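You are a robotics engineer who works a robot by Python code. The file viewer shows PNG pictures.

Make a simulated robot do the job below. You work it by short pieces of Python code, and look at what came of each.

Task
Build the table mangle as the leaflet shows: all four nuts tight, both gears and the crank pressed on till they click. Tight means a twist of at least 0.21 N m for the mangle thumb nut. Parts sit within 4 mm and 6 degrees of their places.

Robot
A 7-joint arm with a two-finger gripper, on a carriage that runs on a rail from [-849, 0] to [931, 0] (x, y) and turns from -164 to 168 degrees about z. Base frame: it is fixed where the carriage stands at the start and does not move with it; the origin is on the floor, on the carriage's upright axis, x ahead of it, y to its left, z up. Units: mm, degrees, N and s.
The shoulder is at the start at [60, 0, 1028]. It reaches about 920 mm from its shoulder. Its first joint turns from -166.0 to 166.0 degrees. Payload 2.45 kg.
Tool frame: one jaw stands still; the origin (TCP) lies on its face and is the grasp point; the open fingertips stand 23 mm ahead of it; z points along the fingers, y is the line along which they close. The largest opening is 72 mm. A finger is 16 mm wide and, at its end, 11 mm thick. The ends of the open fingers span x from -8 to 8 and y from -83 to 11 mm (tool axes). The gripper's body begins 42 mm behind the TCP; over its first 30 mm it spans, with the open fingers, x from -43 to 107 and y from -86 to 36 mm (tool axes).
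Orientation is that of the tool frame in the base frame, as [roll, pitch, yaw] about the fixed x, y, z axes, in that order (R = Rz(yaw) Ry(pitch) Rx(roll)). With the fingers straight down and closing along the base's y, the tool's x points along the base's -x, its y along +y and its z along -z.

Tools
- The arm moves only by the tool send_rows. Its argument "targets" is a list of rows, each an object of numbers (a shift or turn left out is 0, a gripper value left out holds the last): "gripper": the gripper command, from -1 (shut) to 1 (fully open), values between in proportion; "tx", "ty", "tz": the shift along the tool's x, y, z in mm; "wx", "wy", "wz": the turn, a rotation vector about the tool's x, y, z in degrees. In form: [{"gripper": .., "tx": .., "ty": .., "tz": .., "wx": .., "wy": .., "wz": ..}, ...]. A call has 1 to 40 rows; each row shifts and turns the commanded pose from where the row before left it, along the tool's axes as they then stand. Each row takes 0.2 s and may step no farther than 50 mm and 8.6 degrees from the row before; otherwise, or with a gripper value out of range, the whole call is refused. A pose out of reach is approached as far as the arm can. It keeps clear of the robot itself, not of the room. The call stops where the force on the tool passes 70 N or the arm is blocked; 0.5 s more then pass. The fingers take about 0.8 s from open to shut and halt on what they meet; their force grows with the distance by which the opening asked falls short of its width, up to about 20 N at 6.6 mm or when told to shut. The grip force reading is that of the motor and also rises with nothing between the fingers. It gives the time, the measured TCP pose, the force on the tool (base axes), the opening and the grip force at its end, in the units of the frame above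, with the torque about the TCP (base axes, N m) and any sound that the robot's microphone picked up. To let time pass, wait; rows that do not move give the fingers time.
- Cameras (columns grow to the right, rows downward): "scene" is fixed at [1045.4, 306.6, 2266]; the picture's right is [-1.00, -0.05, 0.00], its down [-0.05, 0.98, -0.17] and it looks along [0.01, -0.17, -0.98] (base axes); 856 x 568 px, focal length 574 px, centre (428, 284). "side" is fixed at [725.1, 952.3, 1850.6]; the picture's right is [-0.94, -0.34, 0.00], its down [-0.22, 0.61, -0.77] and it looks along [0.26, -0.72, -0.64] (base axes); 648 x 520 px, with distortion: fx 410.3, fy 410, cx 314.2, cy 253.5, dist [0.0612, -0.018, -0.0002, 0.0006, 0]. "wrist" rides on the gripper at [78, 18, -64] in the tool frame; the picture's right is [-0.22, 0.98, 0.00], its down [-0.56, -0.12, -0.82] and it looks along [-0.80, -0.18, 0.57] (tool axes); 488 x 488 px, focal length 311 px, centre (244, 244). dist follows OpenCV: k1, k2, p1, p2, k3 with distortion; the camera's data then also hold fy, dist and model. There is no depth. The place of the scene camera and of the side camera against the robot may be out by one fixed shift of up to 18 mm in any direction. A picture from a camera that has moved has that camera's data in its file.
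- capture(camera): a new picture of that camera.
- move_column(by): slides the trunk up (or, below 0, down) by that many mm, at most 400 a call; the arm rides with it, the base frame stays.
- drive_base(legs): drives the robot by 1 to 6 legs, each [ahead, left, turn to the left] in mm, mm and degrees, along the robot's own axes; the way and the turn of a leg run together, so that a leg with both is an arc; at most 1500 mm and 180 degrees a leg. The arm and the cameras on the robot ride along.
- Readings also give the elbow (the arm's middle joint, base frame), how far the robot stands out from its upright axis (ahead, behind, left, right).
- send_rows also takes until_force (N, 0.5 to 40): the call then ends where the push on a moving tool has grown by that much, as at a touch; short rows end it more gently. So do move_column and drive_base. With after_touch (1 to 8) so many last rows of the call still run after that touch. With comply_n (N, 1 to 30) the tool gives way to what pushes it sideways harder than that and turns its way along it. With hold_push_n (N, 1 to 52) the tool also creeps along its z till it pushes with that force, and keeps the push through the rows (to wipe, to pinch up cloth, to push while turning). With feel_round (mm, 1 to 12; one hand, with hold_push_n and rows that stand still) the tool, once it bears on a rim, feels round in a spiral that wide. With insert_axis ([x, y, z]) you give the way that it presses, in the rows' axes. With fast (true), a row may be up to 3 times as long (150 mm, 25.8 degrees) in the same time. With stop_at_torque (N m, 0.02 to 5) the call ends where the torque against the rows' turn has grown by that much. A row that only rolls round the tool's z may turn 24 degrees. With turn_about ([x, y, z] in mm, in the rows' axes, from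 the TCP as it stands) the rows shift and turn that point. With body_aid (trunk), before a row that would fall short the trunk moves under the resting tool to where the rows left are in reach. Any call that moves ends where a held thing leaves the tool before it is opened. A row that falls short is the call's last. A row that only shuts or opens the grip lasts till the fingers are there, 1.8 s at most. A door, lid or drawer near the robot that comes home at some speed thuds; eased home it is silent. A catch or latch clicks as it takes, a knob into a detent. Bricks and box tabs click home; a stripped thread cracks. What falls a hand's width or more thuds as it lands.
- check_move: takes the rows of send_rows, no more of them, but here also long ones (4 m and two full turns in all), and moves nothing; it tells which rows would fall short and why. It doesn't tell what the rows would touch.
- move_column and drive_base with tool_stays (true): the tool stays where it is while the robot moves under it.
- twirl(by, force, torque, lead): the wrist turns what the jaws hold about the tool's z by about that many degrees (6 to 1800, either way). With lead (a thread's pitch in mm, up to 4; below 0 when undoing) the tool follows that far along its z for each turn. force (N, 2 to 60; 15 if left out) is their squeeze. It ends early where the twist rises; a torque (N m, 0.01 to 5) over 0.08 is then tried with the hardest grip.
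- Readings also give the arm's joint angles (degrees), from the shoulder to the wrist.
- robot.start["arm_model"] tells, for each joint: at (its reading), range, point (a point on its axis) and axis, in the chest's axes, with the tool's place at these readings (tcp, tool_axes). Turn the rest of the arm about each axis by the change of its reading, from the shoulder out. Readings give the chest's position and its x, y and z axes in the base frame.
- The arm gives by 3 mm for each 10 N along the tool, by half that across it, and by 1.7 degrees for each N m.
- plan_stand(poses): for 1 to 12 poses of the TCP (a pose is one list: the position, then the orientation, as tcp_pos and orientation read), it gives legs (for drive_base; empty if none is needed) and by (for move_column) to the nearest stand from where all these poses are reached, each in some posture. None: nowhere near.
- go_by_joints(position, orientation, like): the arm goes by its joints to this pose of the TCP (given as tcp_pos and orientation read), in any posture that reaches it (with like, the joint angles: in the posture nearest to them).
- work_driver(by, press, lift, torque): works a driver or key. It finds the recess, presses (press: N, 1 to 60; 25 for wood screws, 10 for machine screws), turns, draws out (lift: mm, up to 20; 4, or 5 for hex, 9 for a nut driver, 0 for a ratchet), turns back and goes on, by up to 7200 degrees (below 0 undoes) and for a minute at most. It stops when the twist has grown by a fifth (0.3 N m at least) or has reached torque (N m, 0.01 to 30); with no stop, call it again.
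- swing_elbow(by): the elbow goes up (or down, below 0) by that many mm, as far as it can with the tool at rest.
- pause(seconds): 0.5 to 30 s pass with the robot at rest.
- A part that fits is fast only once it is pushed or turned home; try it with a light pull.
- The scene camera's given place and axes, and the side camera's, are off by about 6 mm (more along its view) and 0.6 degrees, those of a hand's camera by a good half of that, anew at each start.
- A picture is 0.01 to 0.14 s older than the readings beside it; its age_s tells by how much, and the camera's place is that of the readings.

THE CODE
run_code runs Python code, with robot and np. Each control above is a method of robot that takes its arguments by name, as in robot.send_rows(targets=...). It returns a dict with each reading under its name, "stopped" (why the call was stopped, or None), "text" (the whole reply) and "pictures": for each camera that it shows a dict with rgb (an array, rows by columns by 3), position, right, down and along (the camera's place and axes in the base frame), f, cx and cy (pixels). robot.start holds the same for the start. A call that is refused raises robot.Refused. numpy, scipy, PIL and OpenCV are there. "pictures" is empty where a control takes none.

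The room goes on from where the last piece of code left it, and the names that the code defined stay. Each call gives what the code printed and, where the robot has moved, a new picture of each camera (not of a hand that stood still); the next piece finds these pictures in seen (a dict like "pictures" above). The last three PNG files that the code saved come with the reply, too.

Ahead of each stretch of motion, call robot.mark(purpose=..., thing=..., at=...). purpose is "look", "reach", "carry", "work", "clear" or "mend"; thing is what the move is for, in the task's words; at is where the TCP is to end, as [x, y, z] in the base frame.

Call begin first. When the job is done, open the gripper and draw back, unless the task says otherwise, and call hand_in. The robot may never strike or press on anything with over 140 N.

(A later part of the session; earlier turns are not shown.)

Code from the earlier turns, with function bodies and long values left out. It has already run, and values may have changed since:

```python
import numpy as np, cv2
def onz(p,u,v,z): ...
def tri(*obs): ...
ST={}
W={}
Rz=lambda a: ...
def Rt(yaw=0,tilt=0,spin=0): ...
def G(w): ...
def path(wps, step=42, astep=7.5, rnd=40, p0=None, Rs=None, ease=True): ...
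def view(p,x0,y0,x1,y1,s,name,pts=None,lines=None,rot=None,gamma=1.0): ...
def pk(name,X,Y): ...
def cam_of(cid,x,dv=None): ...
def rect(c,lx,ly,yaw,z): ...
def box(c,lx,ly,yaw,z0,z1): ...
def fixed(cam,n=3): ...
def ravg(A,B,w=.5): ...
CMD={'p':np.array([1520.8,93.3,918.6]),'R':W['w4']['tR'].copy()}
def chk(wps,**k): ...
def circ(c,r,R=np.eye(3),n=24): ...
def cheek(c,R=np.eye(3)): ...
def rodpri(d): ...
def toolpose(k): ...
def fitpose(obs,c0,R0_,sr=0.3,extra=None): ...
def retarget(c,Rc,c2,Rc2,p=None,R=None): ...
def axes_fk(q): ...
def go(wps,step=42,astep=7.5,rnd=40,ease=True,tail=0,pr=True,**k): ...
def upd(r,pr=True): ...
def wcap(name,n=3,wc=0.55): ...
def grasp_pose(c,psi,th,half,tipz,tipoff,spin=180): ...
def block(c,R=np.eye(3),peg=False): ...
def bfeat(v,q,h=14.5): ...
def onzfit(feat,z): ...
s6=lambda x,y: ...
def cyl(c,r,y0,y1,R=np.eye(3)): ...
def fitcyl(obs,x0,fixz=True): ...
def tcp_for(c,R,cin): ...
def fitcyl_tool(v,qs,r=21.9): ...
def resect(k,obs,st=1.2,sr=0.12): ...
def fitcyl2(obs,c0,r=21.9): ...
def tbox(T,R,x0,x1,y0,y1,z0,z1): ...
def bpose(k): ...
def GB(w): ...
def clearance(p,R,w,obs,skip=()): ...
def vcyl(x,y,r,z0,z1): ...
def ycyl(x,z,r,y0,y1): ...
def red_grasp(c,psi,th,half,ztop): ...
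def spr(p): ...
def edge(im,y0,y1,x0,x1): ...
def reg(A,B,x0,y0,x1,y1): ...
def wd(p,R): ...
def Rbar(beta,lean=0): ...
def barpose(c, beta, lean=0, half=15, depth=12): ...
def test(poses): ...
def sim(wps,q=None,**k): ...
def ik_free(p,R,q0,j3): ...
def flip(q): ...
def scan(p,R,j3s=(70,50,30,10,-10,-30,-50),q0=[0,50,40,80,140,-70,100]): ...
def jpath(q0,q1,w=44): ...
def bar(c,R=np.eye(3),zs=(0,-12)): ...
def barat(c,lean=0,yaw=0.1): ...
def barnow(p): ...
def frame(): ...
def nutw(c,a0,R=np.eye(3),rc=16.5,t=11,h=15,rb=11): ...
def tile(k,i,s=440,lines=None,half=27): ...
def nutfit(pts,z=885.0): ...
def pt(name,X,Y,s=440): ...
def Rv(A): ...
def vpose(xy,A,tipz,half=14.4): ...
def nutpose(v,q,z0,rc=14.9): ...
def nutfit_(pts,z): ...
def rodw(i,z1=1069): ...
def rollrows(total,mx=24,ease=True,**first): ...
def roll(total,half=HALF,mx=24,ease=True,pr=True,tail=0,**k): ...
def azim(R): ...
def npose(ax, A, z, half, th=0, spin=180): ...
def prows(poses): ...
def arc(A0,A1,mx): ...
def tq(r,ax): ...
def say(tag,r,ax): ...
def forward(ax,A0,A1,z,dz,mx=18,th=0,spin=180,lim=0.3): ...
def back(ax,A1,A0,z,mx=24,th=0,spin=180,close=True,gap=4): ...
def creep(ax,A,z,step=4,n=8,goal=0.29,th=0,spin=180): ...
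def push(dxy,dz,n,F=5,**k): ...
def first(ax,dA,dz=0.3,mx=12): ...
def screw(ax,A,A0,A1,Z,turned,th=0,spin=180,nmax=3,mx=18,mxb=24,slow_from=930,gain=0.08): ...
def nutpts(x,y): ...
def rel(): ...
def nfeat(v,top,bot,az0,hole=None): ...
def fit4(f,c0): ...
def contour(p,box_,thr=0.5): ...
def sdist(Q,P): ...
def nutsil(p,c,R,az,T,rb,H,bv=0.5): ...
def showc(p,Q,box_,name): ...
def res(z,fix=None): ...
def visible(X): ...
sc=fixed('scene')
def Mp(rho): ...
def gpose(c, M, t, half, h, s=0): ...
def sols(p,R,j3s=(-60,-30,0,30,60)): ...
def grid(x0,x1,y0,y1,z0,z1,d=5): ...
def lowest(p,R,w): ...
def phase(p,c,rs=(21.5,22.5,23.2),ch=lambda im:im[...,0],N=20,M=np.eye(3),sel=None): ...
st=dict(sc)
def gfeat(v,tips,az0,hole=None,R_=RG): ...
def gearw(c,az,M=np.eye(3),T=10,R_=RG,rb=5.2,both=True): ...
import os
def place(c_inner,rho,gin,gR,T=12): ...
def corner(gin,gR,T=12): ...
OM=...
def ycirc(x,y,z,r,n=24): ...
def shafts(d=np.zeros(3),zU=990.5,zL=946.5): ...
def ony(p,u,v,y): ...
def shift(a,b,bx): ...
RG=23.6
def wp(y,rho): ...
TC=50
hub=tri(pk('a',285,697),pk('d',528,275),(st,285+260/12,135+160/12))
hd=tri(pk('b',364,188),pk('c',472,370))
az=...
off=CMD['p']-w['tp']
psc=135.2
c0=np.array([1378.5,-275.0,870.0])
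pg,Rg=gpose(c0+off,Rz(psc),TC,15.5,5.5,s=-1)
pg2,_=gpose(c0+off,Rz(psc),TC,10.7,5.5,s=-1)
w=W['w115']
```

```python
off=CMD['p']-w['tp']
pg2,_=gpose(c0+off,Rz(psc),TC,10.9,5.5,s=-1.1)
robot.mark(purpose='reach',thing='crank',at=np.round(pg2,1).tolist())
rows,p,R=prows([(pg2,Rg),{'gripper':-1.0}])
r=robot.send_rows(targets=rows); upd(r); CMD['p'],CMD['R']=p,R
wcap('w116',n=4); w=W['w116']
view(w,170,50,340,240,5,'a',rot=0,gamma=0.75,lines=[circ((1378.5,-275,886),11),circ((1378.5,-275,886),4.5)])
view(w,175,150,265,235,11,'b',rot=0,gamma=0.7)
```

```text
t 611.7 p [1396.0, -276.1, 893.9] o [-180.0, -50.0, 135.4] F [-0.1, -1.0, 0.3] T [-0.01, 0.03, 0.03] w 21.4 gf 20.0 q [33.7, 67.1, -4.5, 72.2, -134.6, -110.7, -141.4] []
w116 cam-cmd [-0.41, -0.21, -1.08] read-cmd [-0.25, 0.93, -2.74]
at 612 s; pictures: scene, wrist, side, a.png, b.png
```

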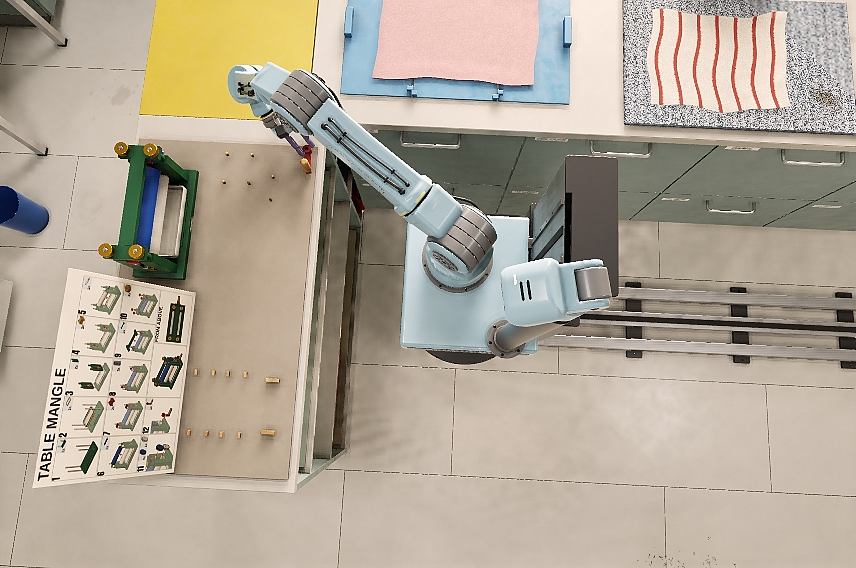

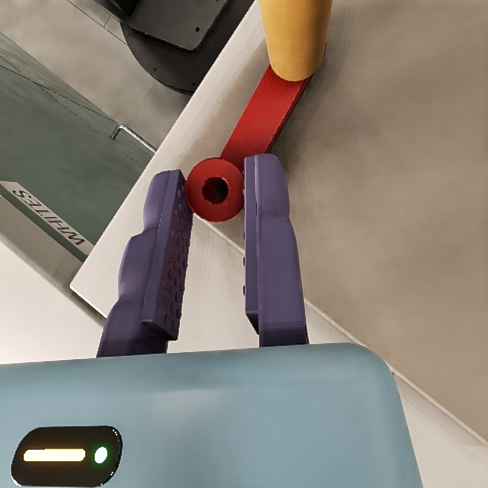

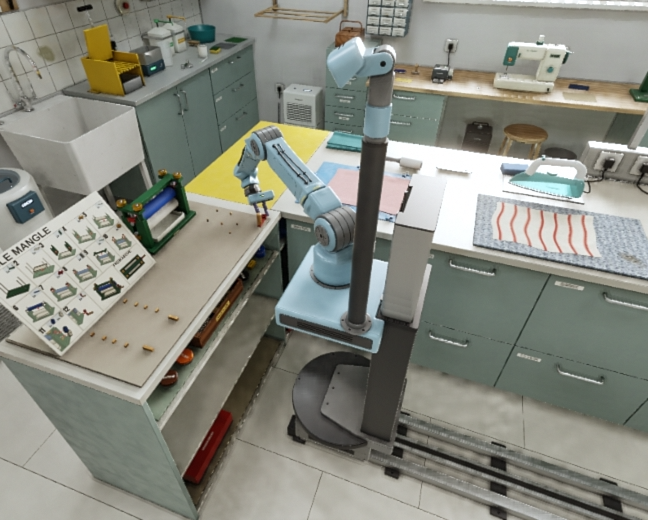

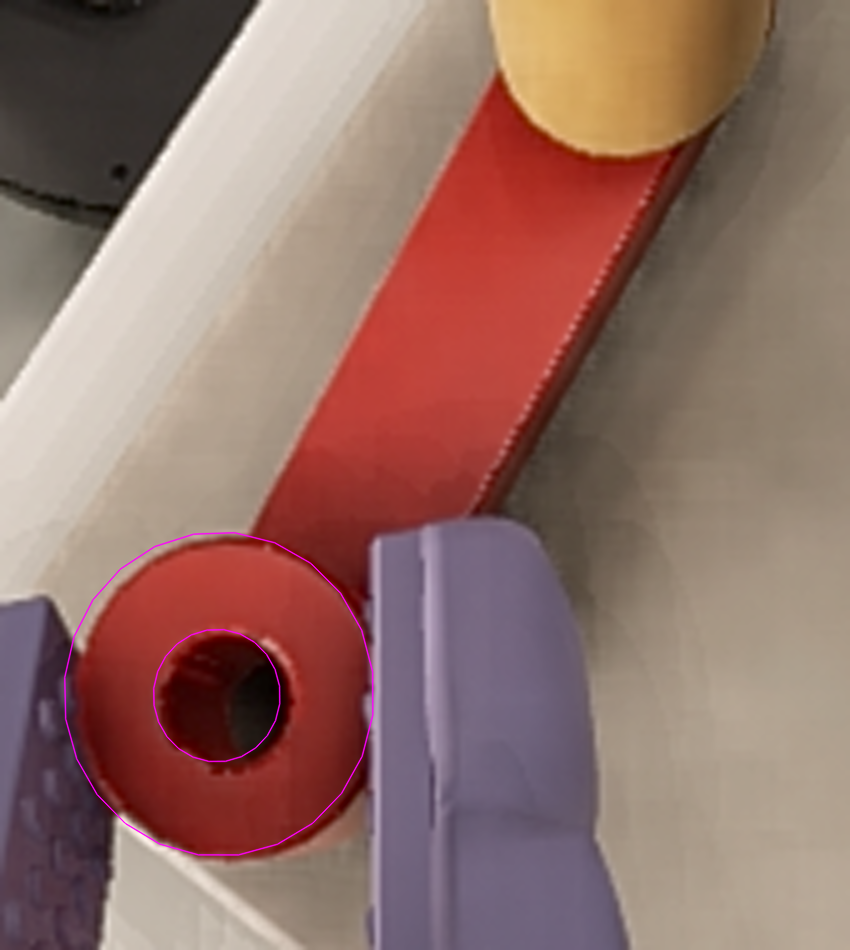

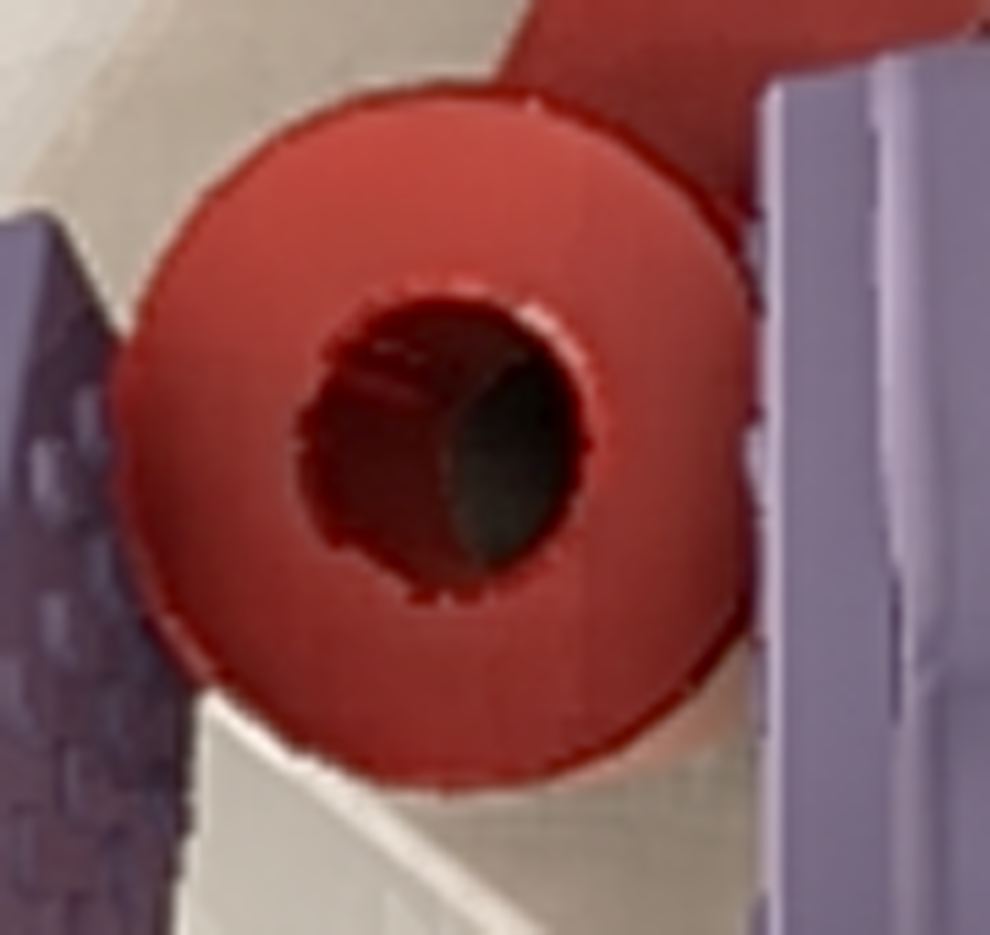

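```python
ct=onz(*pk('b',443,443),886.0)
L1=[onz(*pk('a',*q),877)[:2] for q in((252,530),(497,75))]; L2=[onz(*pk('a',*q),877)[:2] for q in((470,510),(672,155))]
caz=0.5*(az(L1)+az(L2)); print(ct,az(L1),az(L2))
HT=16
gin=w['tR'].T@(ct-w['tp']); gR=w['tR'].T@Rz(psc); ALPHA=caz-psc; RHO=90+ALPHA; print(gin,corner(gin,gR,HT),ALPHA,RHO)
u=np.array([np.cos(np.radians(ALPHA)),np.sin(np.radians(ALPHA)),0]); n_=np.array([-u[1],u[0],0])
CK=np.r_[vcyl(0,0,11,-16,0),vcyl(52.3*u[0],52.3*u[1],9.2,-9,46),np.array([u*a+n_*b+[0,0,c] for a in np.arange(10,60.1,5) for b in(-7,7) for c in(-16,-9)])]
CKt=gin+CK@gR.T
from scipy.spatial import cKDTree
OM['white']=np.concatenate([ycirc(1710.3,-207,945.7,r_,n=48) for r_ in(23.6,20,16,12,8)])
trees={k:cKDTree(v) for k,v in OM.items()}
SL=np.array([1710.4,-225.0,945.7])
pp,Rp=place(SL+[0,-6,0],RHO,gin,gR,T=HT); print(wd(pp,Rp))
pg,Rg=CMD['p'].copy(),CMD['R'].copy()
wps=[(pg+[6,-6,50],Rg),(np.array([1490,-305,985.]),Rt(75,TC,180)),(np.array([1610,-305,980.]),ravg(Rp,Rt(60,TC,180),0.5)),(pp+[-16,-16,10],Rp),(pp,Rp)]
Q=sim(wps); print(Q[::3].round().astype(int),Q[-1].round()); worst={}
for a,b,_ in path(wps,p0=CMD['p'],Rs=CMD['R'])[0]:
    for k,v in clearance(a,b,22,OM).items(): worst[k]=min(worst.get(k,1e9),v[1])
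    X=a+CKt@b.T
    for k,t_ in trees.items(): worst['c_'+k]=round(min(worst.get('c_'+k,1e9),t_.query(X)[0].min()),1)
    print(lowest(a,b,22),round(X[:,2].min()),wd(a,b),end=' | ')
print(worst); chk(wps)
```

```text
[1379.3 -274.9  886. ] 97.0 96.8
[  1.1 -10.4  16.5] [ -0.9 -10.4   4.8] -38.29999999999998 51.70000000000002
724.7
[[  34   65   -4   72 -133 -114 -139    0]
 [  38   63   -2   67 -121 -120 -123    0]
 [  41   62   -1   67 -111 -113 -113    0]
 [  41   60   -3   71 -104  -99 -108    0]
 [  41   63   -2   65 -100 -100  -83    0]
 [  40   65   -1   59  -98  -98  -59    0]
 [  38   67   -2   55  -96  -94  -37    0]
 [  36   70   -2   50  -95  -92  -14    0]
 [  34   73   -3   44  -94  -91   11    0]
 [  32   76   -3   39  -94  -89   36    0]
 [  30   80   -3   31  -94  -88   50    0]] [ 30.  80.  -3.  31. -94. -88.  50.   0.]
896.0 891 638.1 | 916.8 912 640.9 | 929.2 924 645.9 | 936.4 932 652.2 | 941.1 936 654.3 | 945.7 941 654.6 | 950.3 946 653.1 | 954.2 949 649.7 | 957.4 953 644.9 | 959.7 955 639.8 | 960.4 955 646.7 | 960.4 953 653.1 | 959.8 951 658.9 | 958.6 948 664.1 | 957.5 945 669.0 | 956.4 941 673.7 | 955.5 938 678.2 | 954.7 934 681.6 | 953.7 931 684.2 | 952.6 927 686.4 | 951.4 923 690.3 | 950.1 919 694.9 | 948.7 914 699.1 | 946.9 910 702.8 | 943.9 907 705.8 | 941.1 904 708.6 | 934.0 901 711.6 | 924.0 898 714.6 | 913.3 893 719.3 | 907.0 889 721.8 | 902.0 884 724.7 | {'shaftL': 11.7, 'cheek': 40.3, 'base': 54.8, 'pins': 79.2, 'blue': 29.7, 'white': 28.8, 'c_shaftL': np.float64(7.8), 'c_cheek': np.float64(35.5), 'c_base': np.float64(26.0), 'c_pins': np.float64(57.6), 'c_blue': np.float64(25.4), 'c_white': np.float64(24.0)}
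31 every row is in reach
at 612 s; pictures: scene, wrist, side
```

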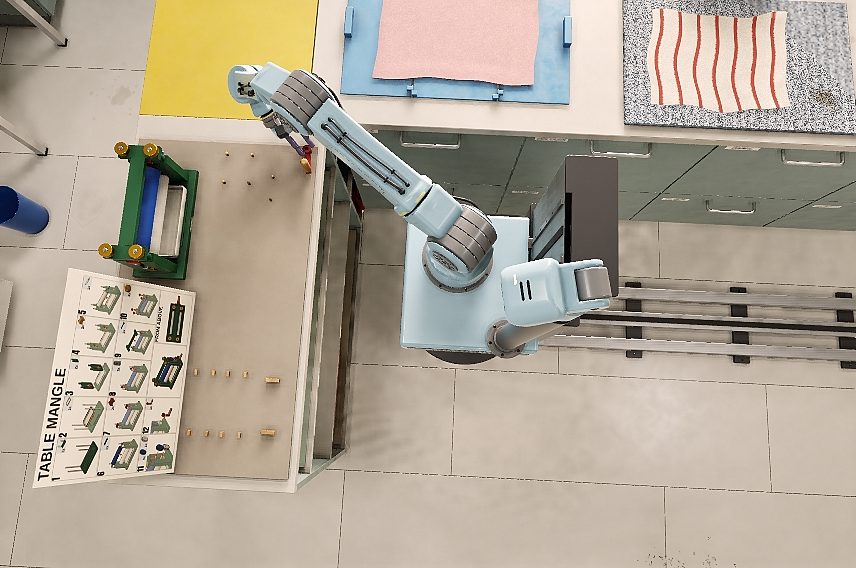

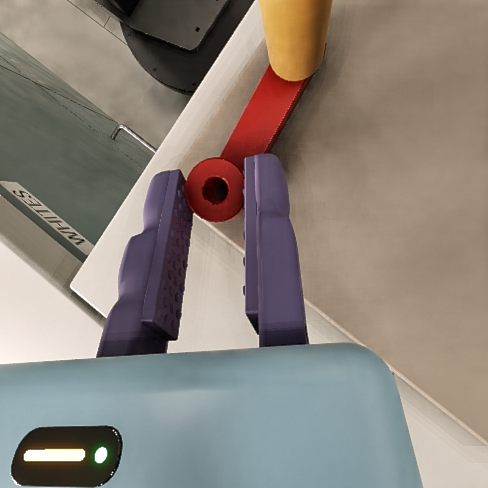

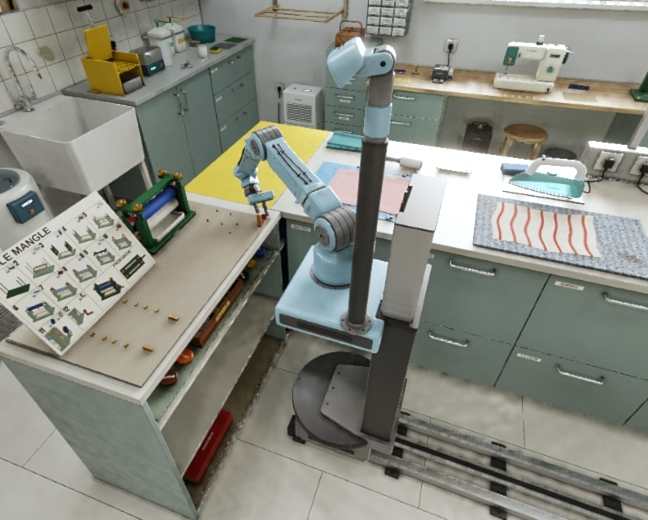

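```python
pp,Rp=place(SL+[0,-9,0],RHO,gin,gR,T=HT)
wps=[(pg+[6,-6,50],Rg),(np.array([1490,-305,985.]),Rt(75,TC,180)),(np.array([1610,-305,980.]),ravg(Rp,Rt(60,TC,180),0.5)),(pp+[-16,-14,10],Rp),(pp,Rp)]
robot.mark(purpose='carry',thing='crank',at=np.round(pp,1).tolist())
r=go(wps,tail=2)
wcap('w117',n=4); w=W['w117']
ct=w['tp']+w['tR']@gin; Mg=w['tR']@gR; print('inner',ct-HT*Mg[:,2],Mg[:,2].round(3).tolist())
a_=np.linspace(0,2*np.pi,33); ring=lambda r_,z:ct+np.c_[r_*np.cos(a_),r_*np.sin(a_),0*a_+z]@Mg.T
armw=lambda:[ct+np.array([u*10+n_*b+[0,0,-9],u*45+n_*b+[0,0,-9]])@Mg.T for b in(-6.8,6.8)]
view(w,140,40,340,340,3,'a',rot=0,gamma=0.7,lines=[ring(11,0),ring(4.5,0)]+armw()+gearw((1710.4,-207,945.7),15,Mp(0),T=12,rb=5.5,R_=RG,both=False)[:2])
view(w,190,165,240,215,18,'b',rot=0,gamma=0.5,lines=[ycirc(*SL,2.6),ycirc(SL[0],SL[1]+1.4,SL[2],4),ring(4.5,-HT)])
view(w,190,165,240,215,18,'c',rot=0,gamma=0.5)
```

```text
t 618.7 p [1693.6, -257.6, 948.3] o [-134.0, 30.4, -62.5] F [0.9, 0.0, 0.1] T [0.03, 0.02, 0.02] w 20.9 gf 19.9 q [29.7, 80.8, -5.0, 30.2, -92.6, -89.1, 50.5] ['mean force: [0.24, 0.19, -0.72]']
  cmd [1693.9 -259.7  949.7] reading-cmd [-0.34, 2.14, -1.38] [0.05, 0.12, -0.1]
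w117 cam-cmd [0.7, 0.77, -2.04] read-cmd [-0.34, 2.14, -1.38]
inner [1710.5 -233.3  944.9] [-0.001, -1.0, -0.001]
at 619 s; pictures: scene, wrist, side, a.png, b.png, c.png
```

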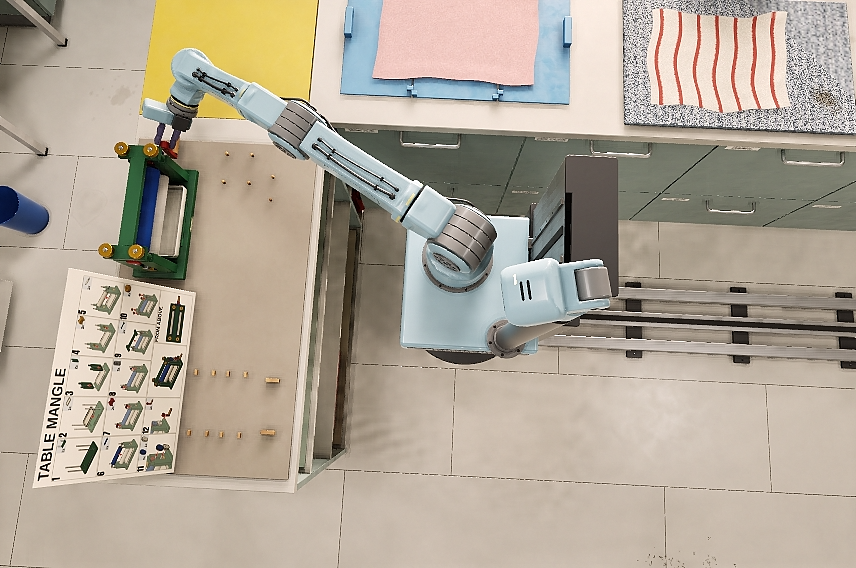

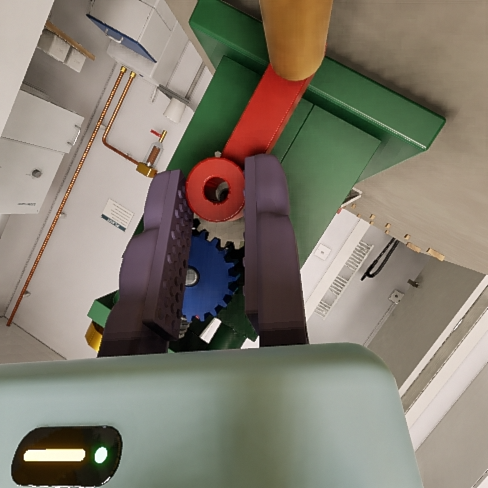

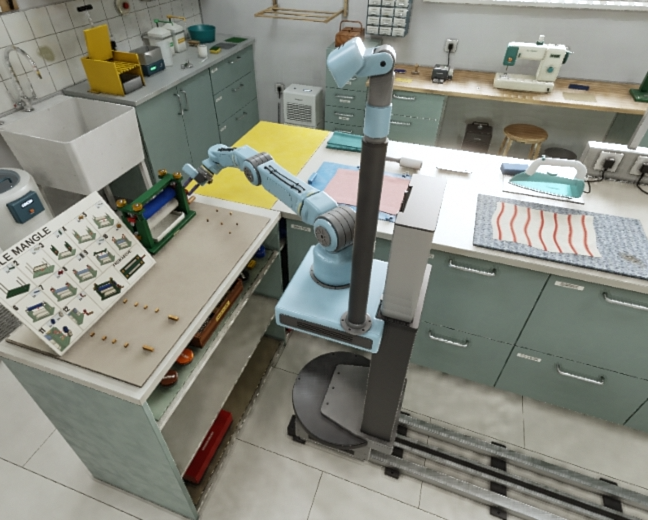

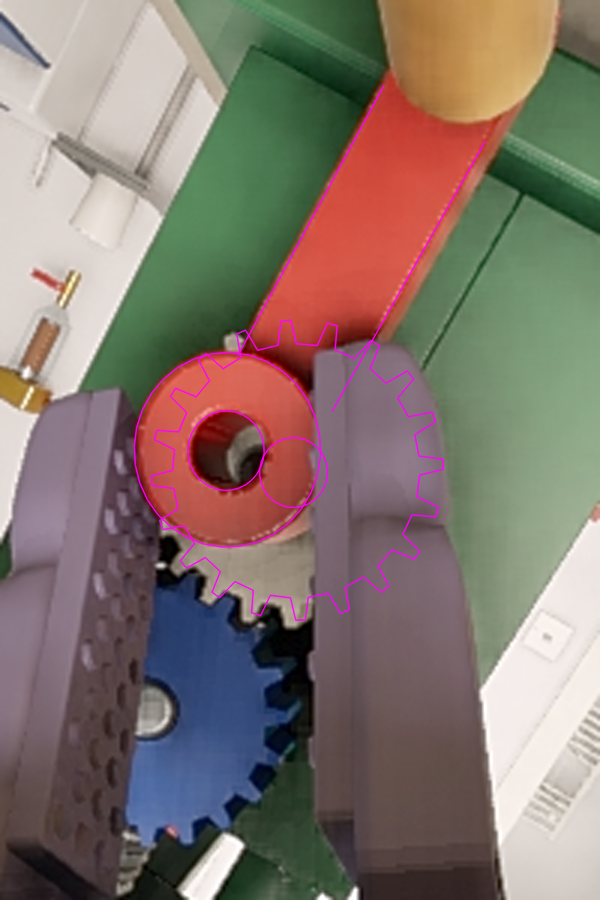

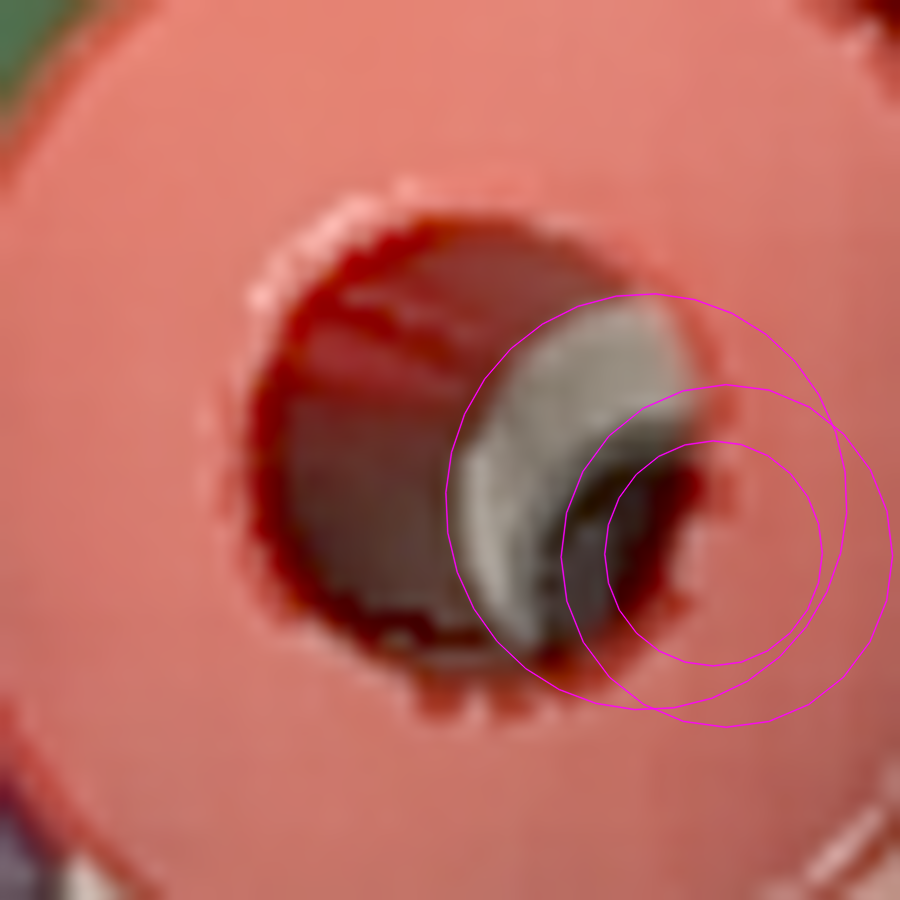

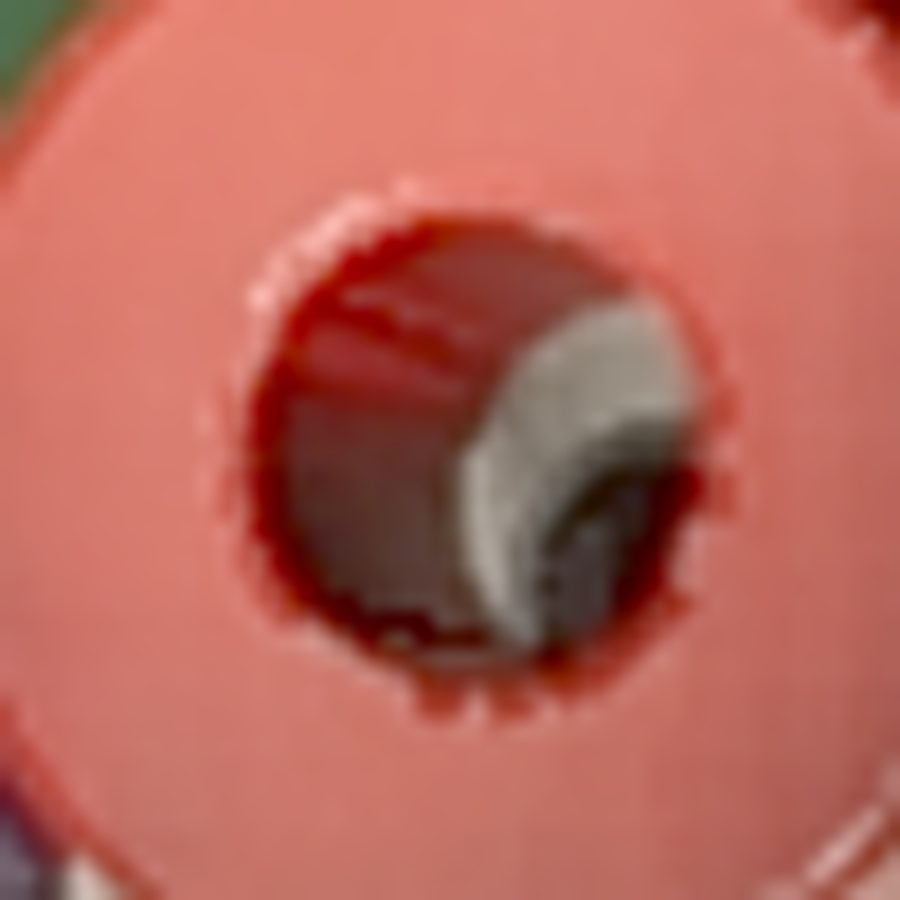

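```python
gin=gin+[0,0.35,0]; ct=w['tp']+w['tR']@gin; ci=ct-HT*Mg[:,2]
tL=ony(*pk('c',697,585),-223.6); d=(tL-ci)*[1,0,1]; print(tL,ci,d)
p1,R1=CMD['p']+d+[0,-228.3-ci[1],0],CMD['R'].copy()
robot.mark(purpose='carry',thing='crank',at=np.round(p1,1).tolist())
r=go([(p1,R1)],tail=2)
wcap('w118',n=4); w=W['w118']
ct=w['tp']+w['tR']@gin; Mg=w['tR']@gR; ci=ct-HT*Mg[:,2]; print('inner',ci)
view(w,190,165,240,215,18,'b',rot=0,gamma=0.5,lines=[ycirc(ci[0],-225,ci[2],2.6),ycirc(ci[0],-223.6,ci[2],4),ring(4.5,-HT)])
view(w,190,165,240,215,18,'c',rot=0,gamma=0.5)
```

```text
[1710.7 -223.6  946.6] [1710.2 -233.3  944.7] [0.5 0.  1.9]
t 619.4 p [1694.7, -252.8, 950.7] o [-133.9, 30.4, -62.5] F [-0.4, 0.2, -0.2] T [0.02, 0.01, 0.04] w 21.0 gf 19.7 q [29.3, 79.7, -5.2, 32.2, -92.5, -88.3, 49.4] ['mean force: [0.1, 0.21, -0.88]']
  cmd [1694.4 -254.7  951.6] reading-cmd [0.29, 1.91, -0.89] [0.09, 0.04, -0.15]
w118 cam-cmd [-0.42, 0.74, -1.25] read-cmd [0.29, 1.91, -0.89]
inner [1710.6 -228.4  946.9]
at 619 s; pictures: scene, wrist, side, b.png, c.png
```

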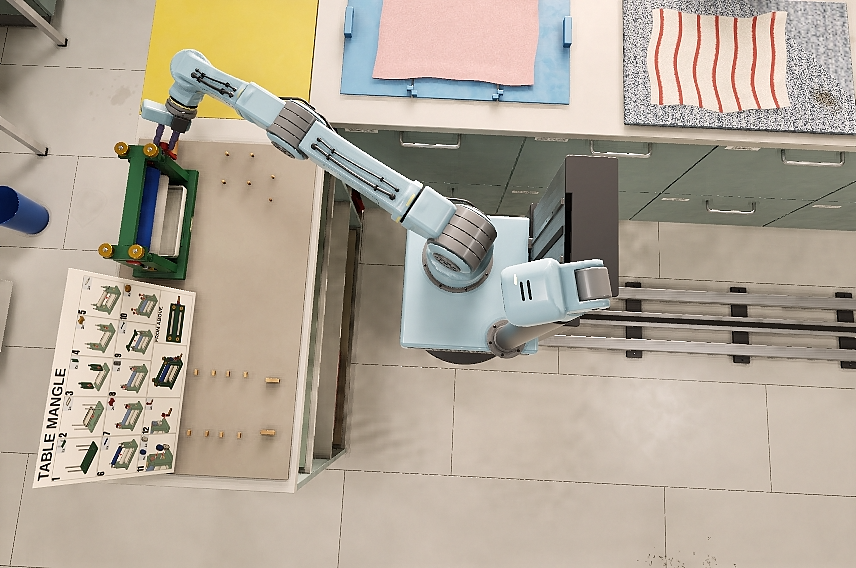

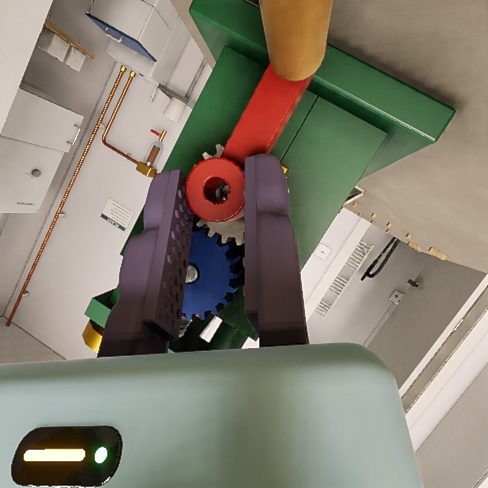

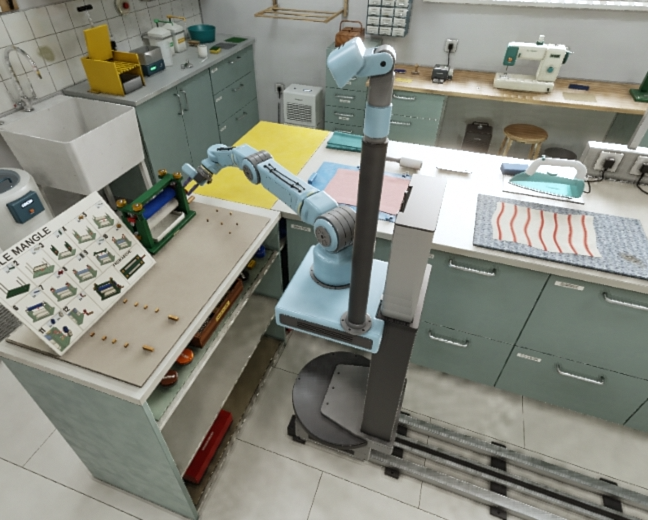

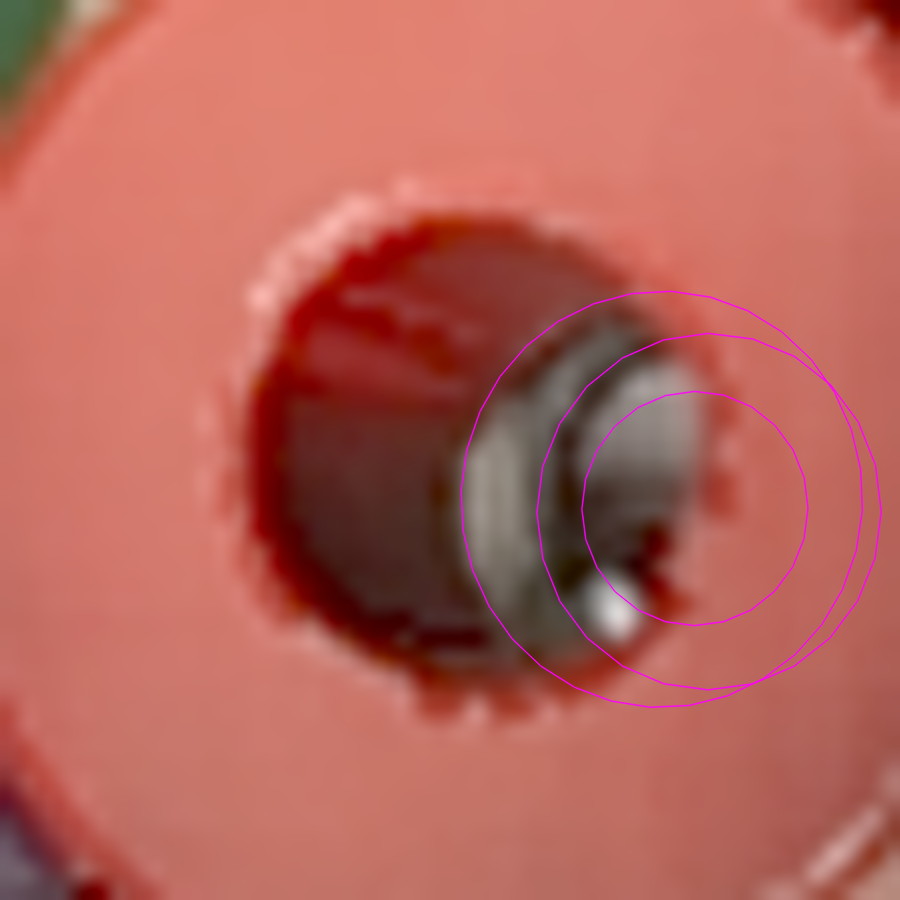

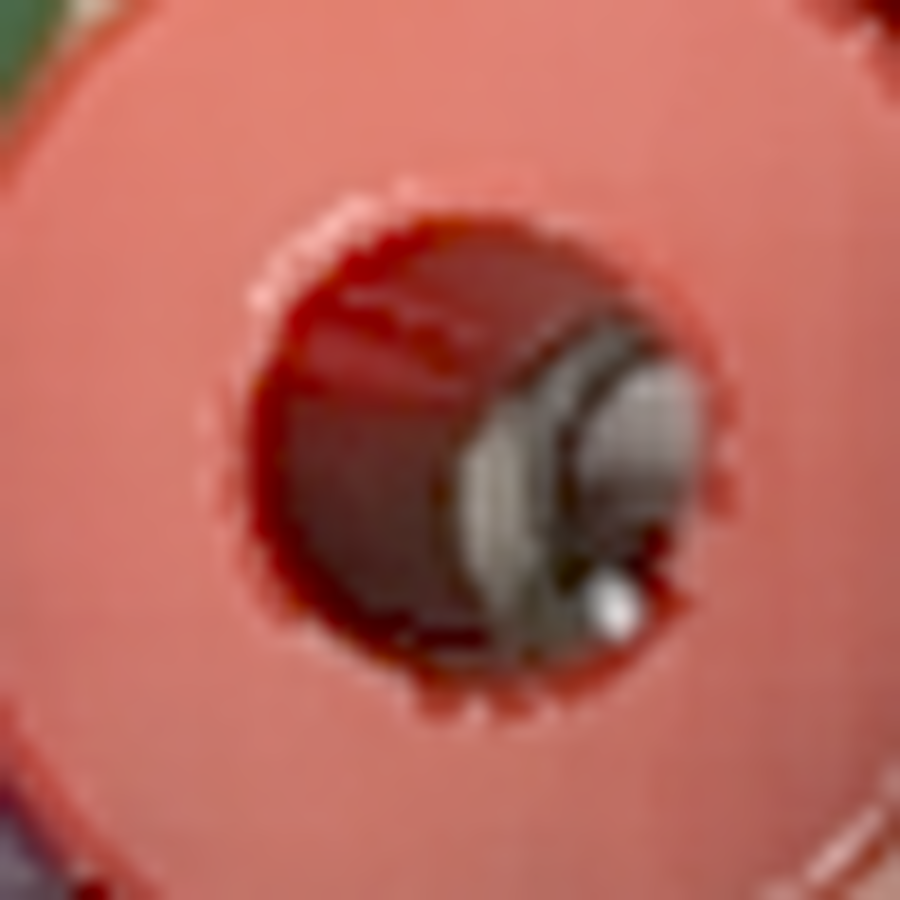

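```python
tL=ony(*pk('c',680,472),-225.0); d=(tL-ci)*[1,0,1]; print(d)
p1,R1=CMD['p']+0.85*d+[0,1.8,0],CMD['R'].copy()
robot.mark(purpose='work',thing='crank',at=np.round(p1+[0,19,0],1).tolist())
r=go([(p1,R1)],ease=False)
ax_=(CMD['R'].T@[0,1.,0]).round(4).tolist()
r=robot.send_rows(targets=[{'tx':0.0}]*3,hold_push_n=12,feel_round=2,insert_axis=ax_); upd(r)
CMD['p'],CMD['R']=ST['p'].copy(),ST['R'].copy()
wcap('w119',n=4); w=W['w119']
ct=w['tp']+w['tR']@gin; Mg=w['tR']@gR; ci=ct-HT*Mg[:,2]; print('inner',ci)
view(w,140,40,340,340,3,'a',rot=0,gamma=0.7,lines=[ring(11,0),ring(4.5,0)]+armw())
view(w,190,165,240,215,18,'b',rot=0,gamma=0.7)
```

```text
[ 0.7  0.  -0.5]
t 619.7 p [1695.6, -252.3, 949.8] o [-134.0, 30.4, -62.4] F [0.1, 0.0, -0.2] T [-0.02, -0.01, -0.03] w 21.0 gf 19.5 q [29.2, 79.8, -5.2, 31.9, -92.5, -88.3, 49.6] []
  cmd [1695.  -252.9  951.1] reading-cmd [0.59, 0.61, -1.33] [0.05, 0.12, -0.0]
t 622.5 p [1693.9, -233.8, 949.1] o [-134.5, 30.1, -63.4] F [0.2, -3.1, -0.1] T [0.0, 0.0, -0.15] w 21.0 gf 19.9 q [27.1, 75.9, -6.2, 41.0, -91.9, -83.6, 44.1] ['mean force: [0.48, -3.61, -1.13]', 'the tool went since the first touch: [-0.3, 2.8, 0.7]', 'heard: snap', 'stopped in row 3: it sank and bears again, or is held from two sides; the commanded pose is now the measured one']
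w119 cam-cmd [1.3, 1.69, 1.49] read-cmd [0.0, 0.0, 0.0]
inner [1710.6 -207.9  944.9]
at 623 s; pictures: scene, wrist, side, a.png, b.png
```

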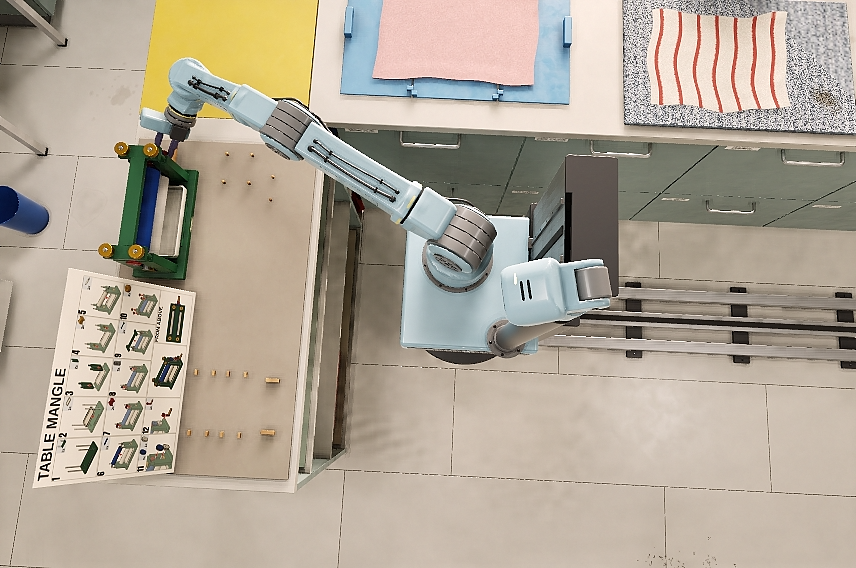

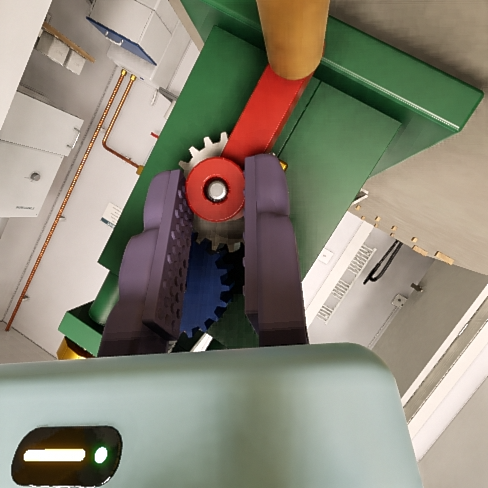

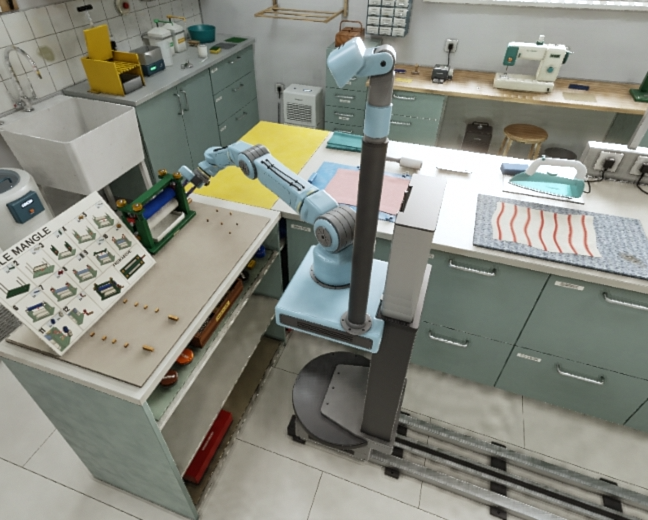

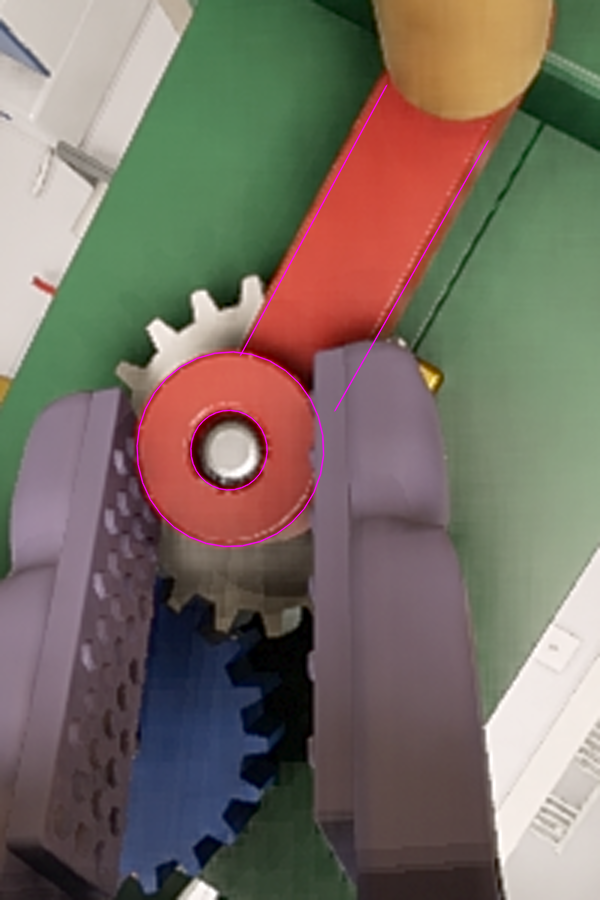

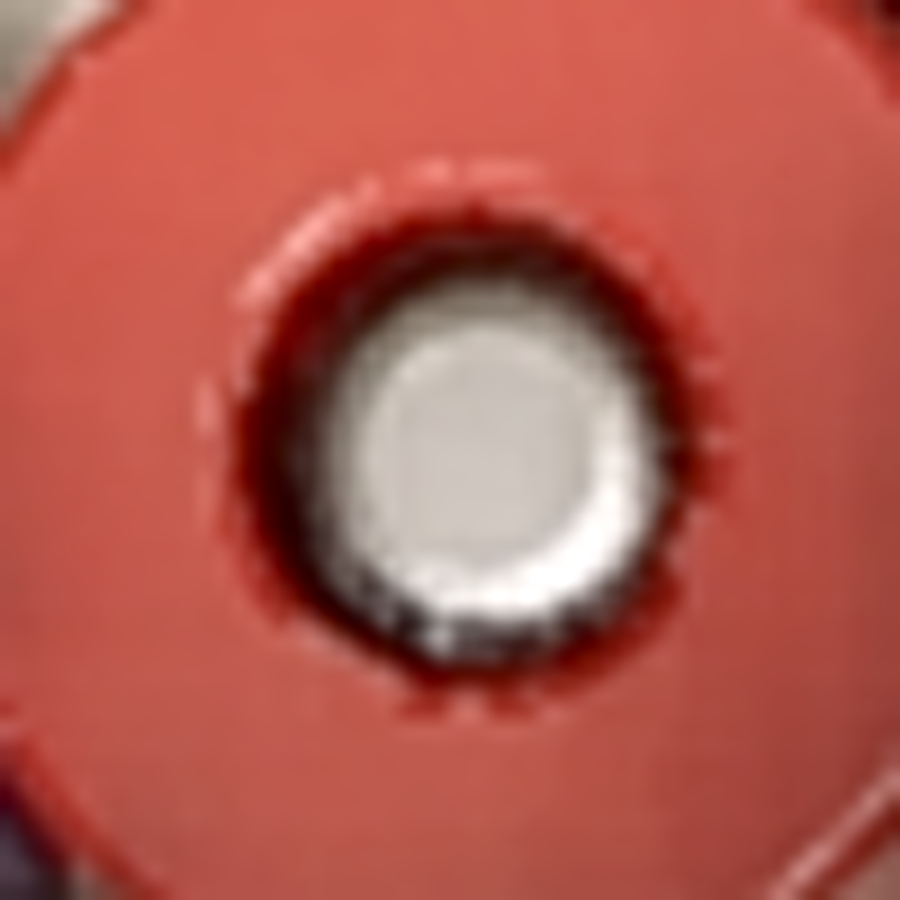

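```python
p1,R1=CMD['p'].copy(),CMD['R'].copy()
robot.mark(purpose='work',thing='crank',at=np.round(p1+[0,-1,0],1).tolist())
r=go([(p1+[0,-5.5,0],R1)],step=1.6,ease=False,tail=2)
wcap('w120',n=4); w=W['w120']
view(w,190,165,240,215,18,'b',rot=0,gamma=0.7)
sc2=fixed('scene'); print('px shift',shift(sc,sc2,(128,262,195,285)))
```

```text
t 623.9 p [1695.0, -235.8, 951.4] o [-134.6, 30.0, -62.7] F [1.0, 4.3, -5.6] T [-0.11, 0.13, 0.05] w 20.6 gf 19.8 q [27.4, 76.7, -6.2, 38.7, -92.2, -85.1, 45.7] ['mean force: [-0.44, 4.08, -6.68]']
  cmd [1693.9 -239.3  949.1] reading-cmd [1.1, 3.5, 2.3] [-0.13, 0.03, 0.75]
w120 cam-cmd [1.31, 3.92, 2.39] read-cmd [1.1, 3.5, 2.3]
px shift [-0.029999999329447746, 0.07000000029802322]
at 624 s; pictures: scene, wrist, side, b.png
```

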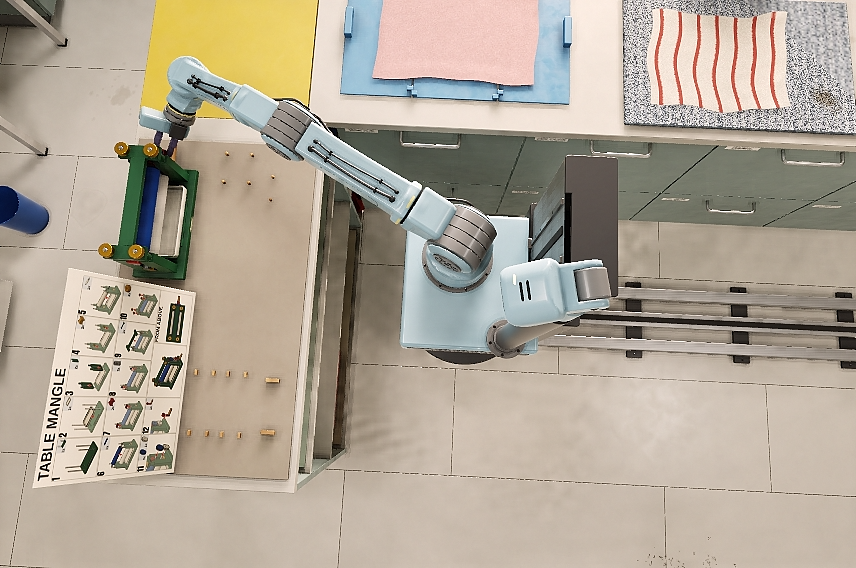

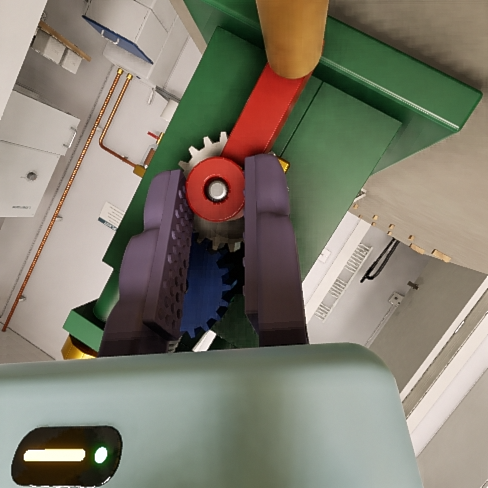

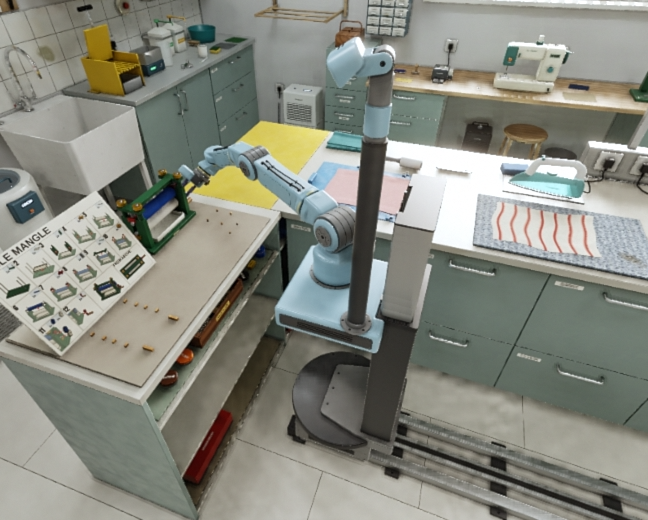

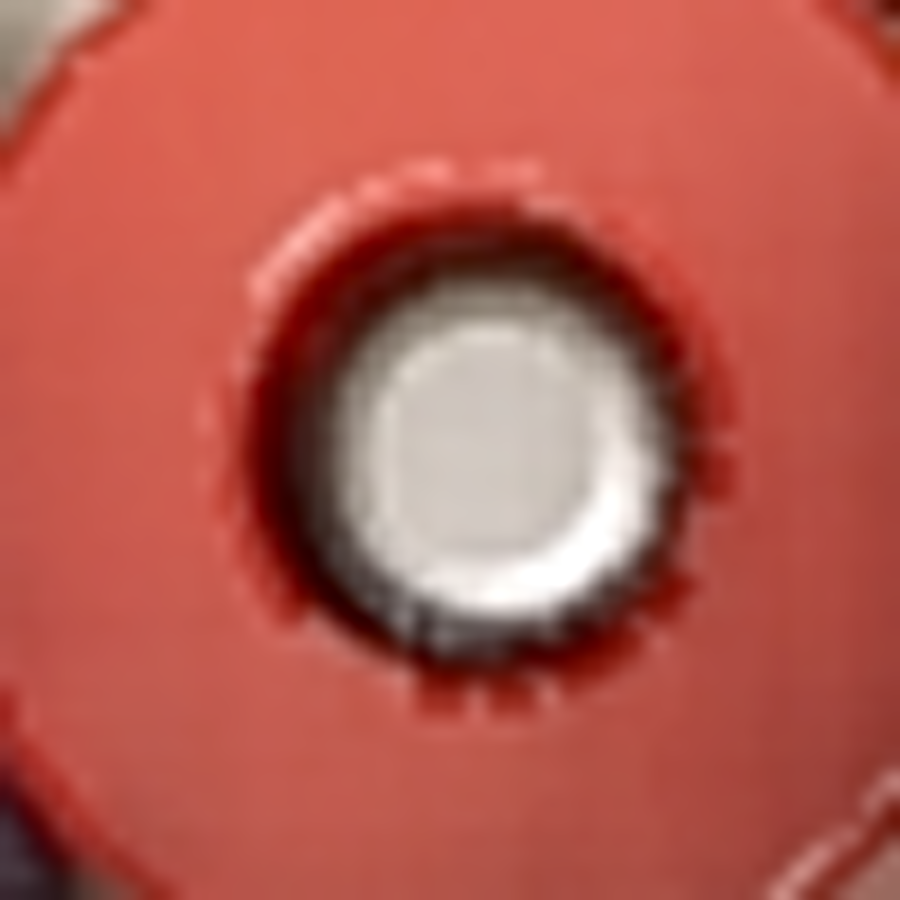

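```python
p1,R1=CMD['p']+[0,2.8,-0.8],CMD['R'].copy()
pa=p1+3.5*R1[:,1]; pb=pa-22*R1[:,2]+[0,-6,0]; pe=p1+[-75,-85,60]
ck=ct+CK@Mg.T; OMf={**OM,'crank':ck}
wps=[(pb,R1,40),(pe,R1,60)]
old=CMD['p'].copy(); CMD['p']=pa.copy(); worst={}
for a,b,w_ in path(wps,p0=CMD['p'],Rs=CMD['R'],step=20)[0]:
    for k,v in clearance(a,b,w_,OMf).items(): worst[k]=min(worst.get(k,1e9),v[1])
print(worst,clearance(pa,R1,32,OMf),wd(pe,R1)); CMD['p']=old
robot.mark(purpose='clear',thing='crank',at=np.round(pe,1).tolist())
rows,p,R=prows([(p1,R1),{'gripper':G(32)},(pa,R1)])
r=robot.send_rows(targets=rows); upd(r); CMD['p'],CMD['R']=p,R
r=go(wps,step=30,tail=2)
wcap('w121',n=4); w=W['w121']
view(w,100,0,400,260,3,'a',rot=0,gamma=0.75)
sc3=fixed('scene'); sd3=fixed('side')
view(sc3,90,110,220,300,5,'b'); view(sd3,105,155,215,270,8,'c')
```

```text
{'shaftL': 11.5, 'cheek': 26.7, 'base': 47.9, 'pins': 87.3, 'blue': 15.8, 'white': 15.2, 'crank': 4.3} {'shaftL': ('fix', 11.5), 'cheek': ('fix', 20.2), 'base': ('fix', 40.7), 'pins': ('body', 85.3), 'blue': ('mov', 13.3), 'white': ('fix', 8.7), 'crank': ('fix', 3.4)} 697.3
t 625.7 p [1691.2, -236.1, 948.7] o [-134.5, 30.0, -63.3] F [0.0, -0.4, -0.4] T [0.01, 0.0, 0.0] w 32.1 gf 0.0 q [27.2, 75.6, -6.4, 41.7, -91.8, -83.6, 43.6] []
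t 627.5 p [1617.3, -321.6, 1010.8] o [-134.6, 30.1, -63.4] F [0.5, 0.6, 0.7] T [-0.01, -0.01, 0.0] w 59.9 gf 0.1 q [36.1, 67.3, -6.2, 49.3, -91.7, -93.0, 43.1] ['mean force: [0.08, 0.19, 0.25]']
  cmd [1618.9 -321.5 1008.3] reading-cmd [-1.6, -0.1, 2.5] [-0.04, 0.08, 0.05]
w121 cam-cmd [0.2, 0.38, 3.21] read-cmd [-1.6, -0.1, 2.5]
at 628 s; pictures: scene, wrist, side, a.png, b.png, c.png
```

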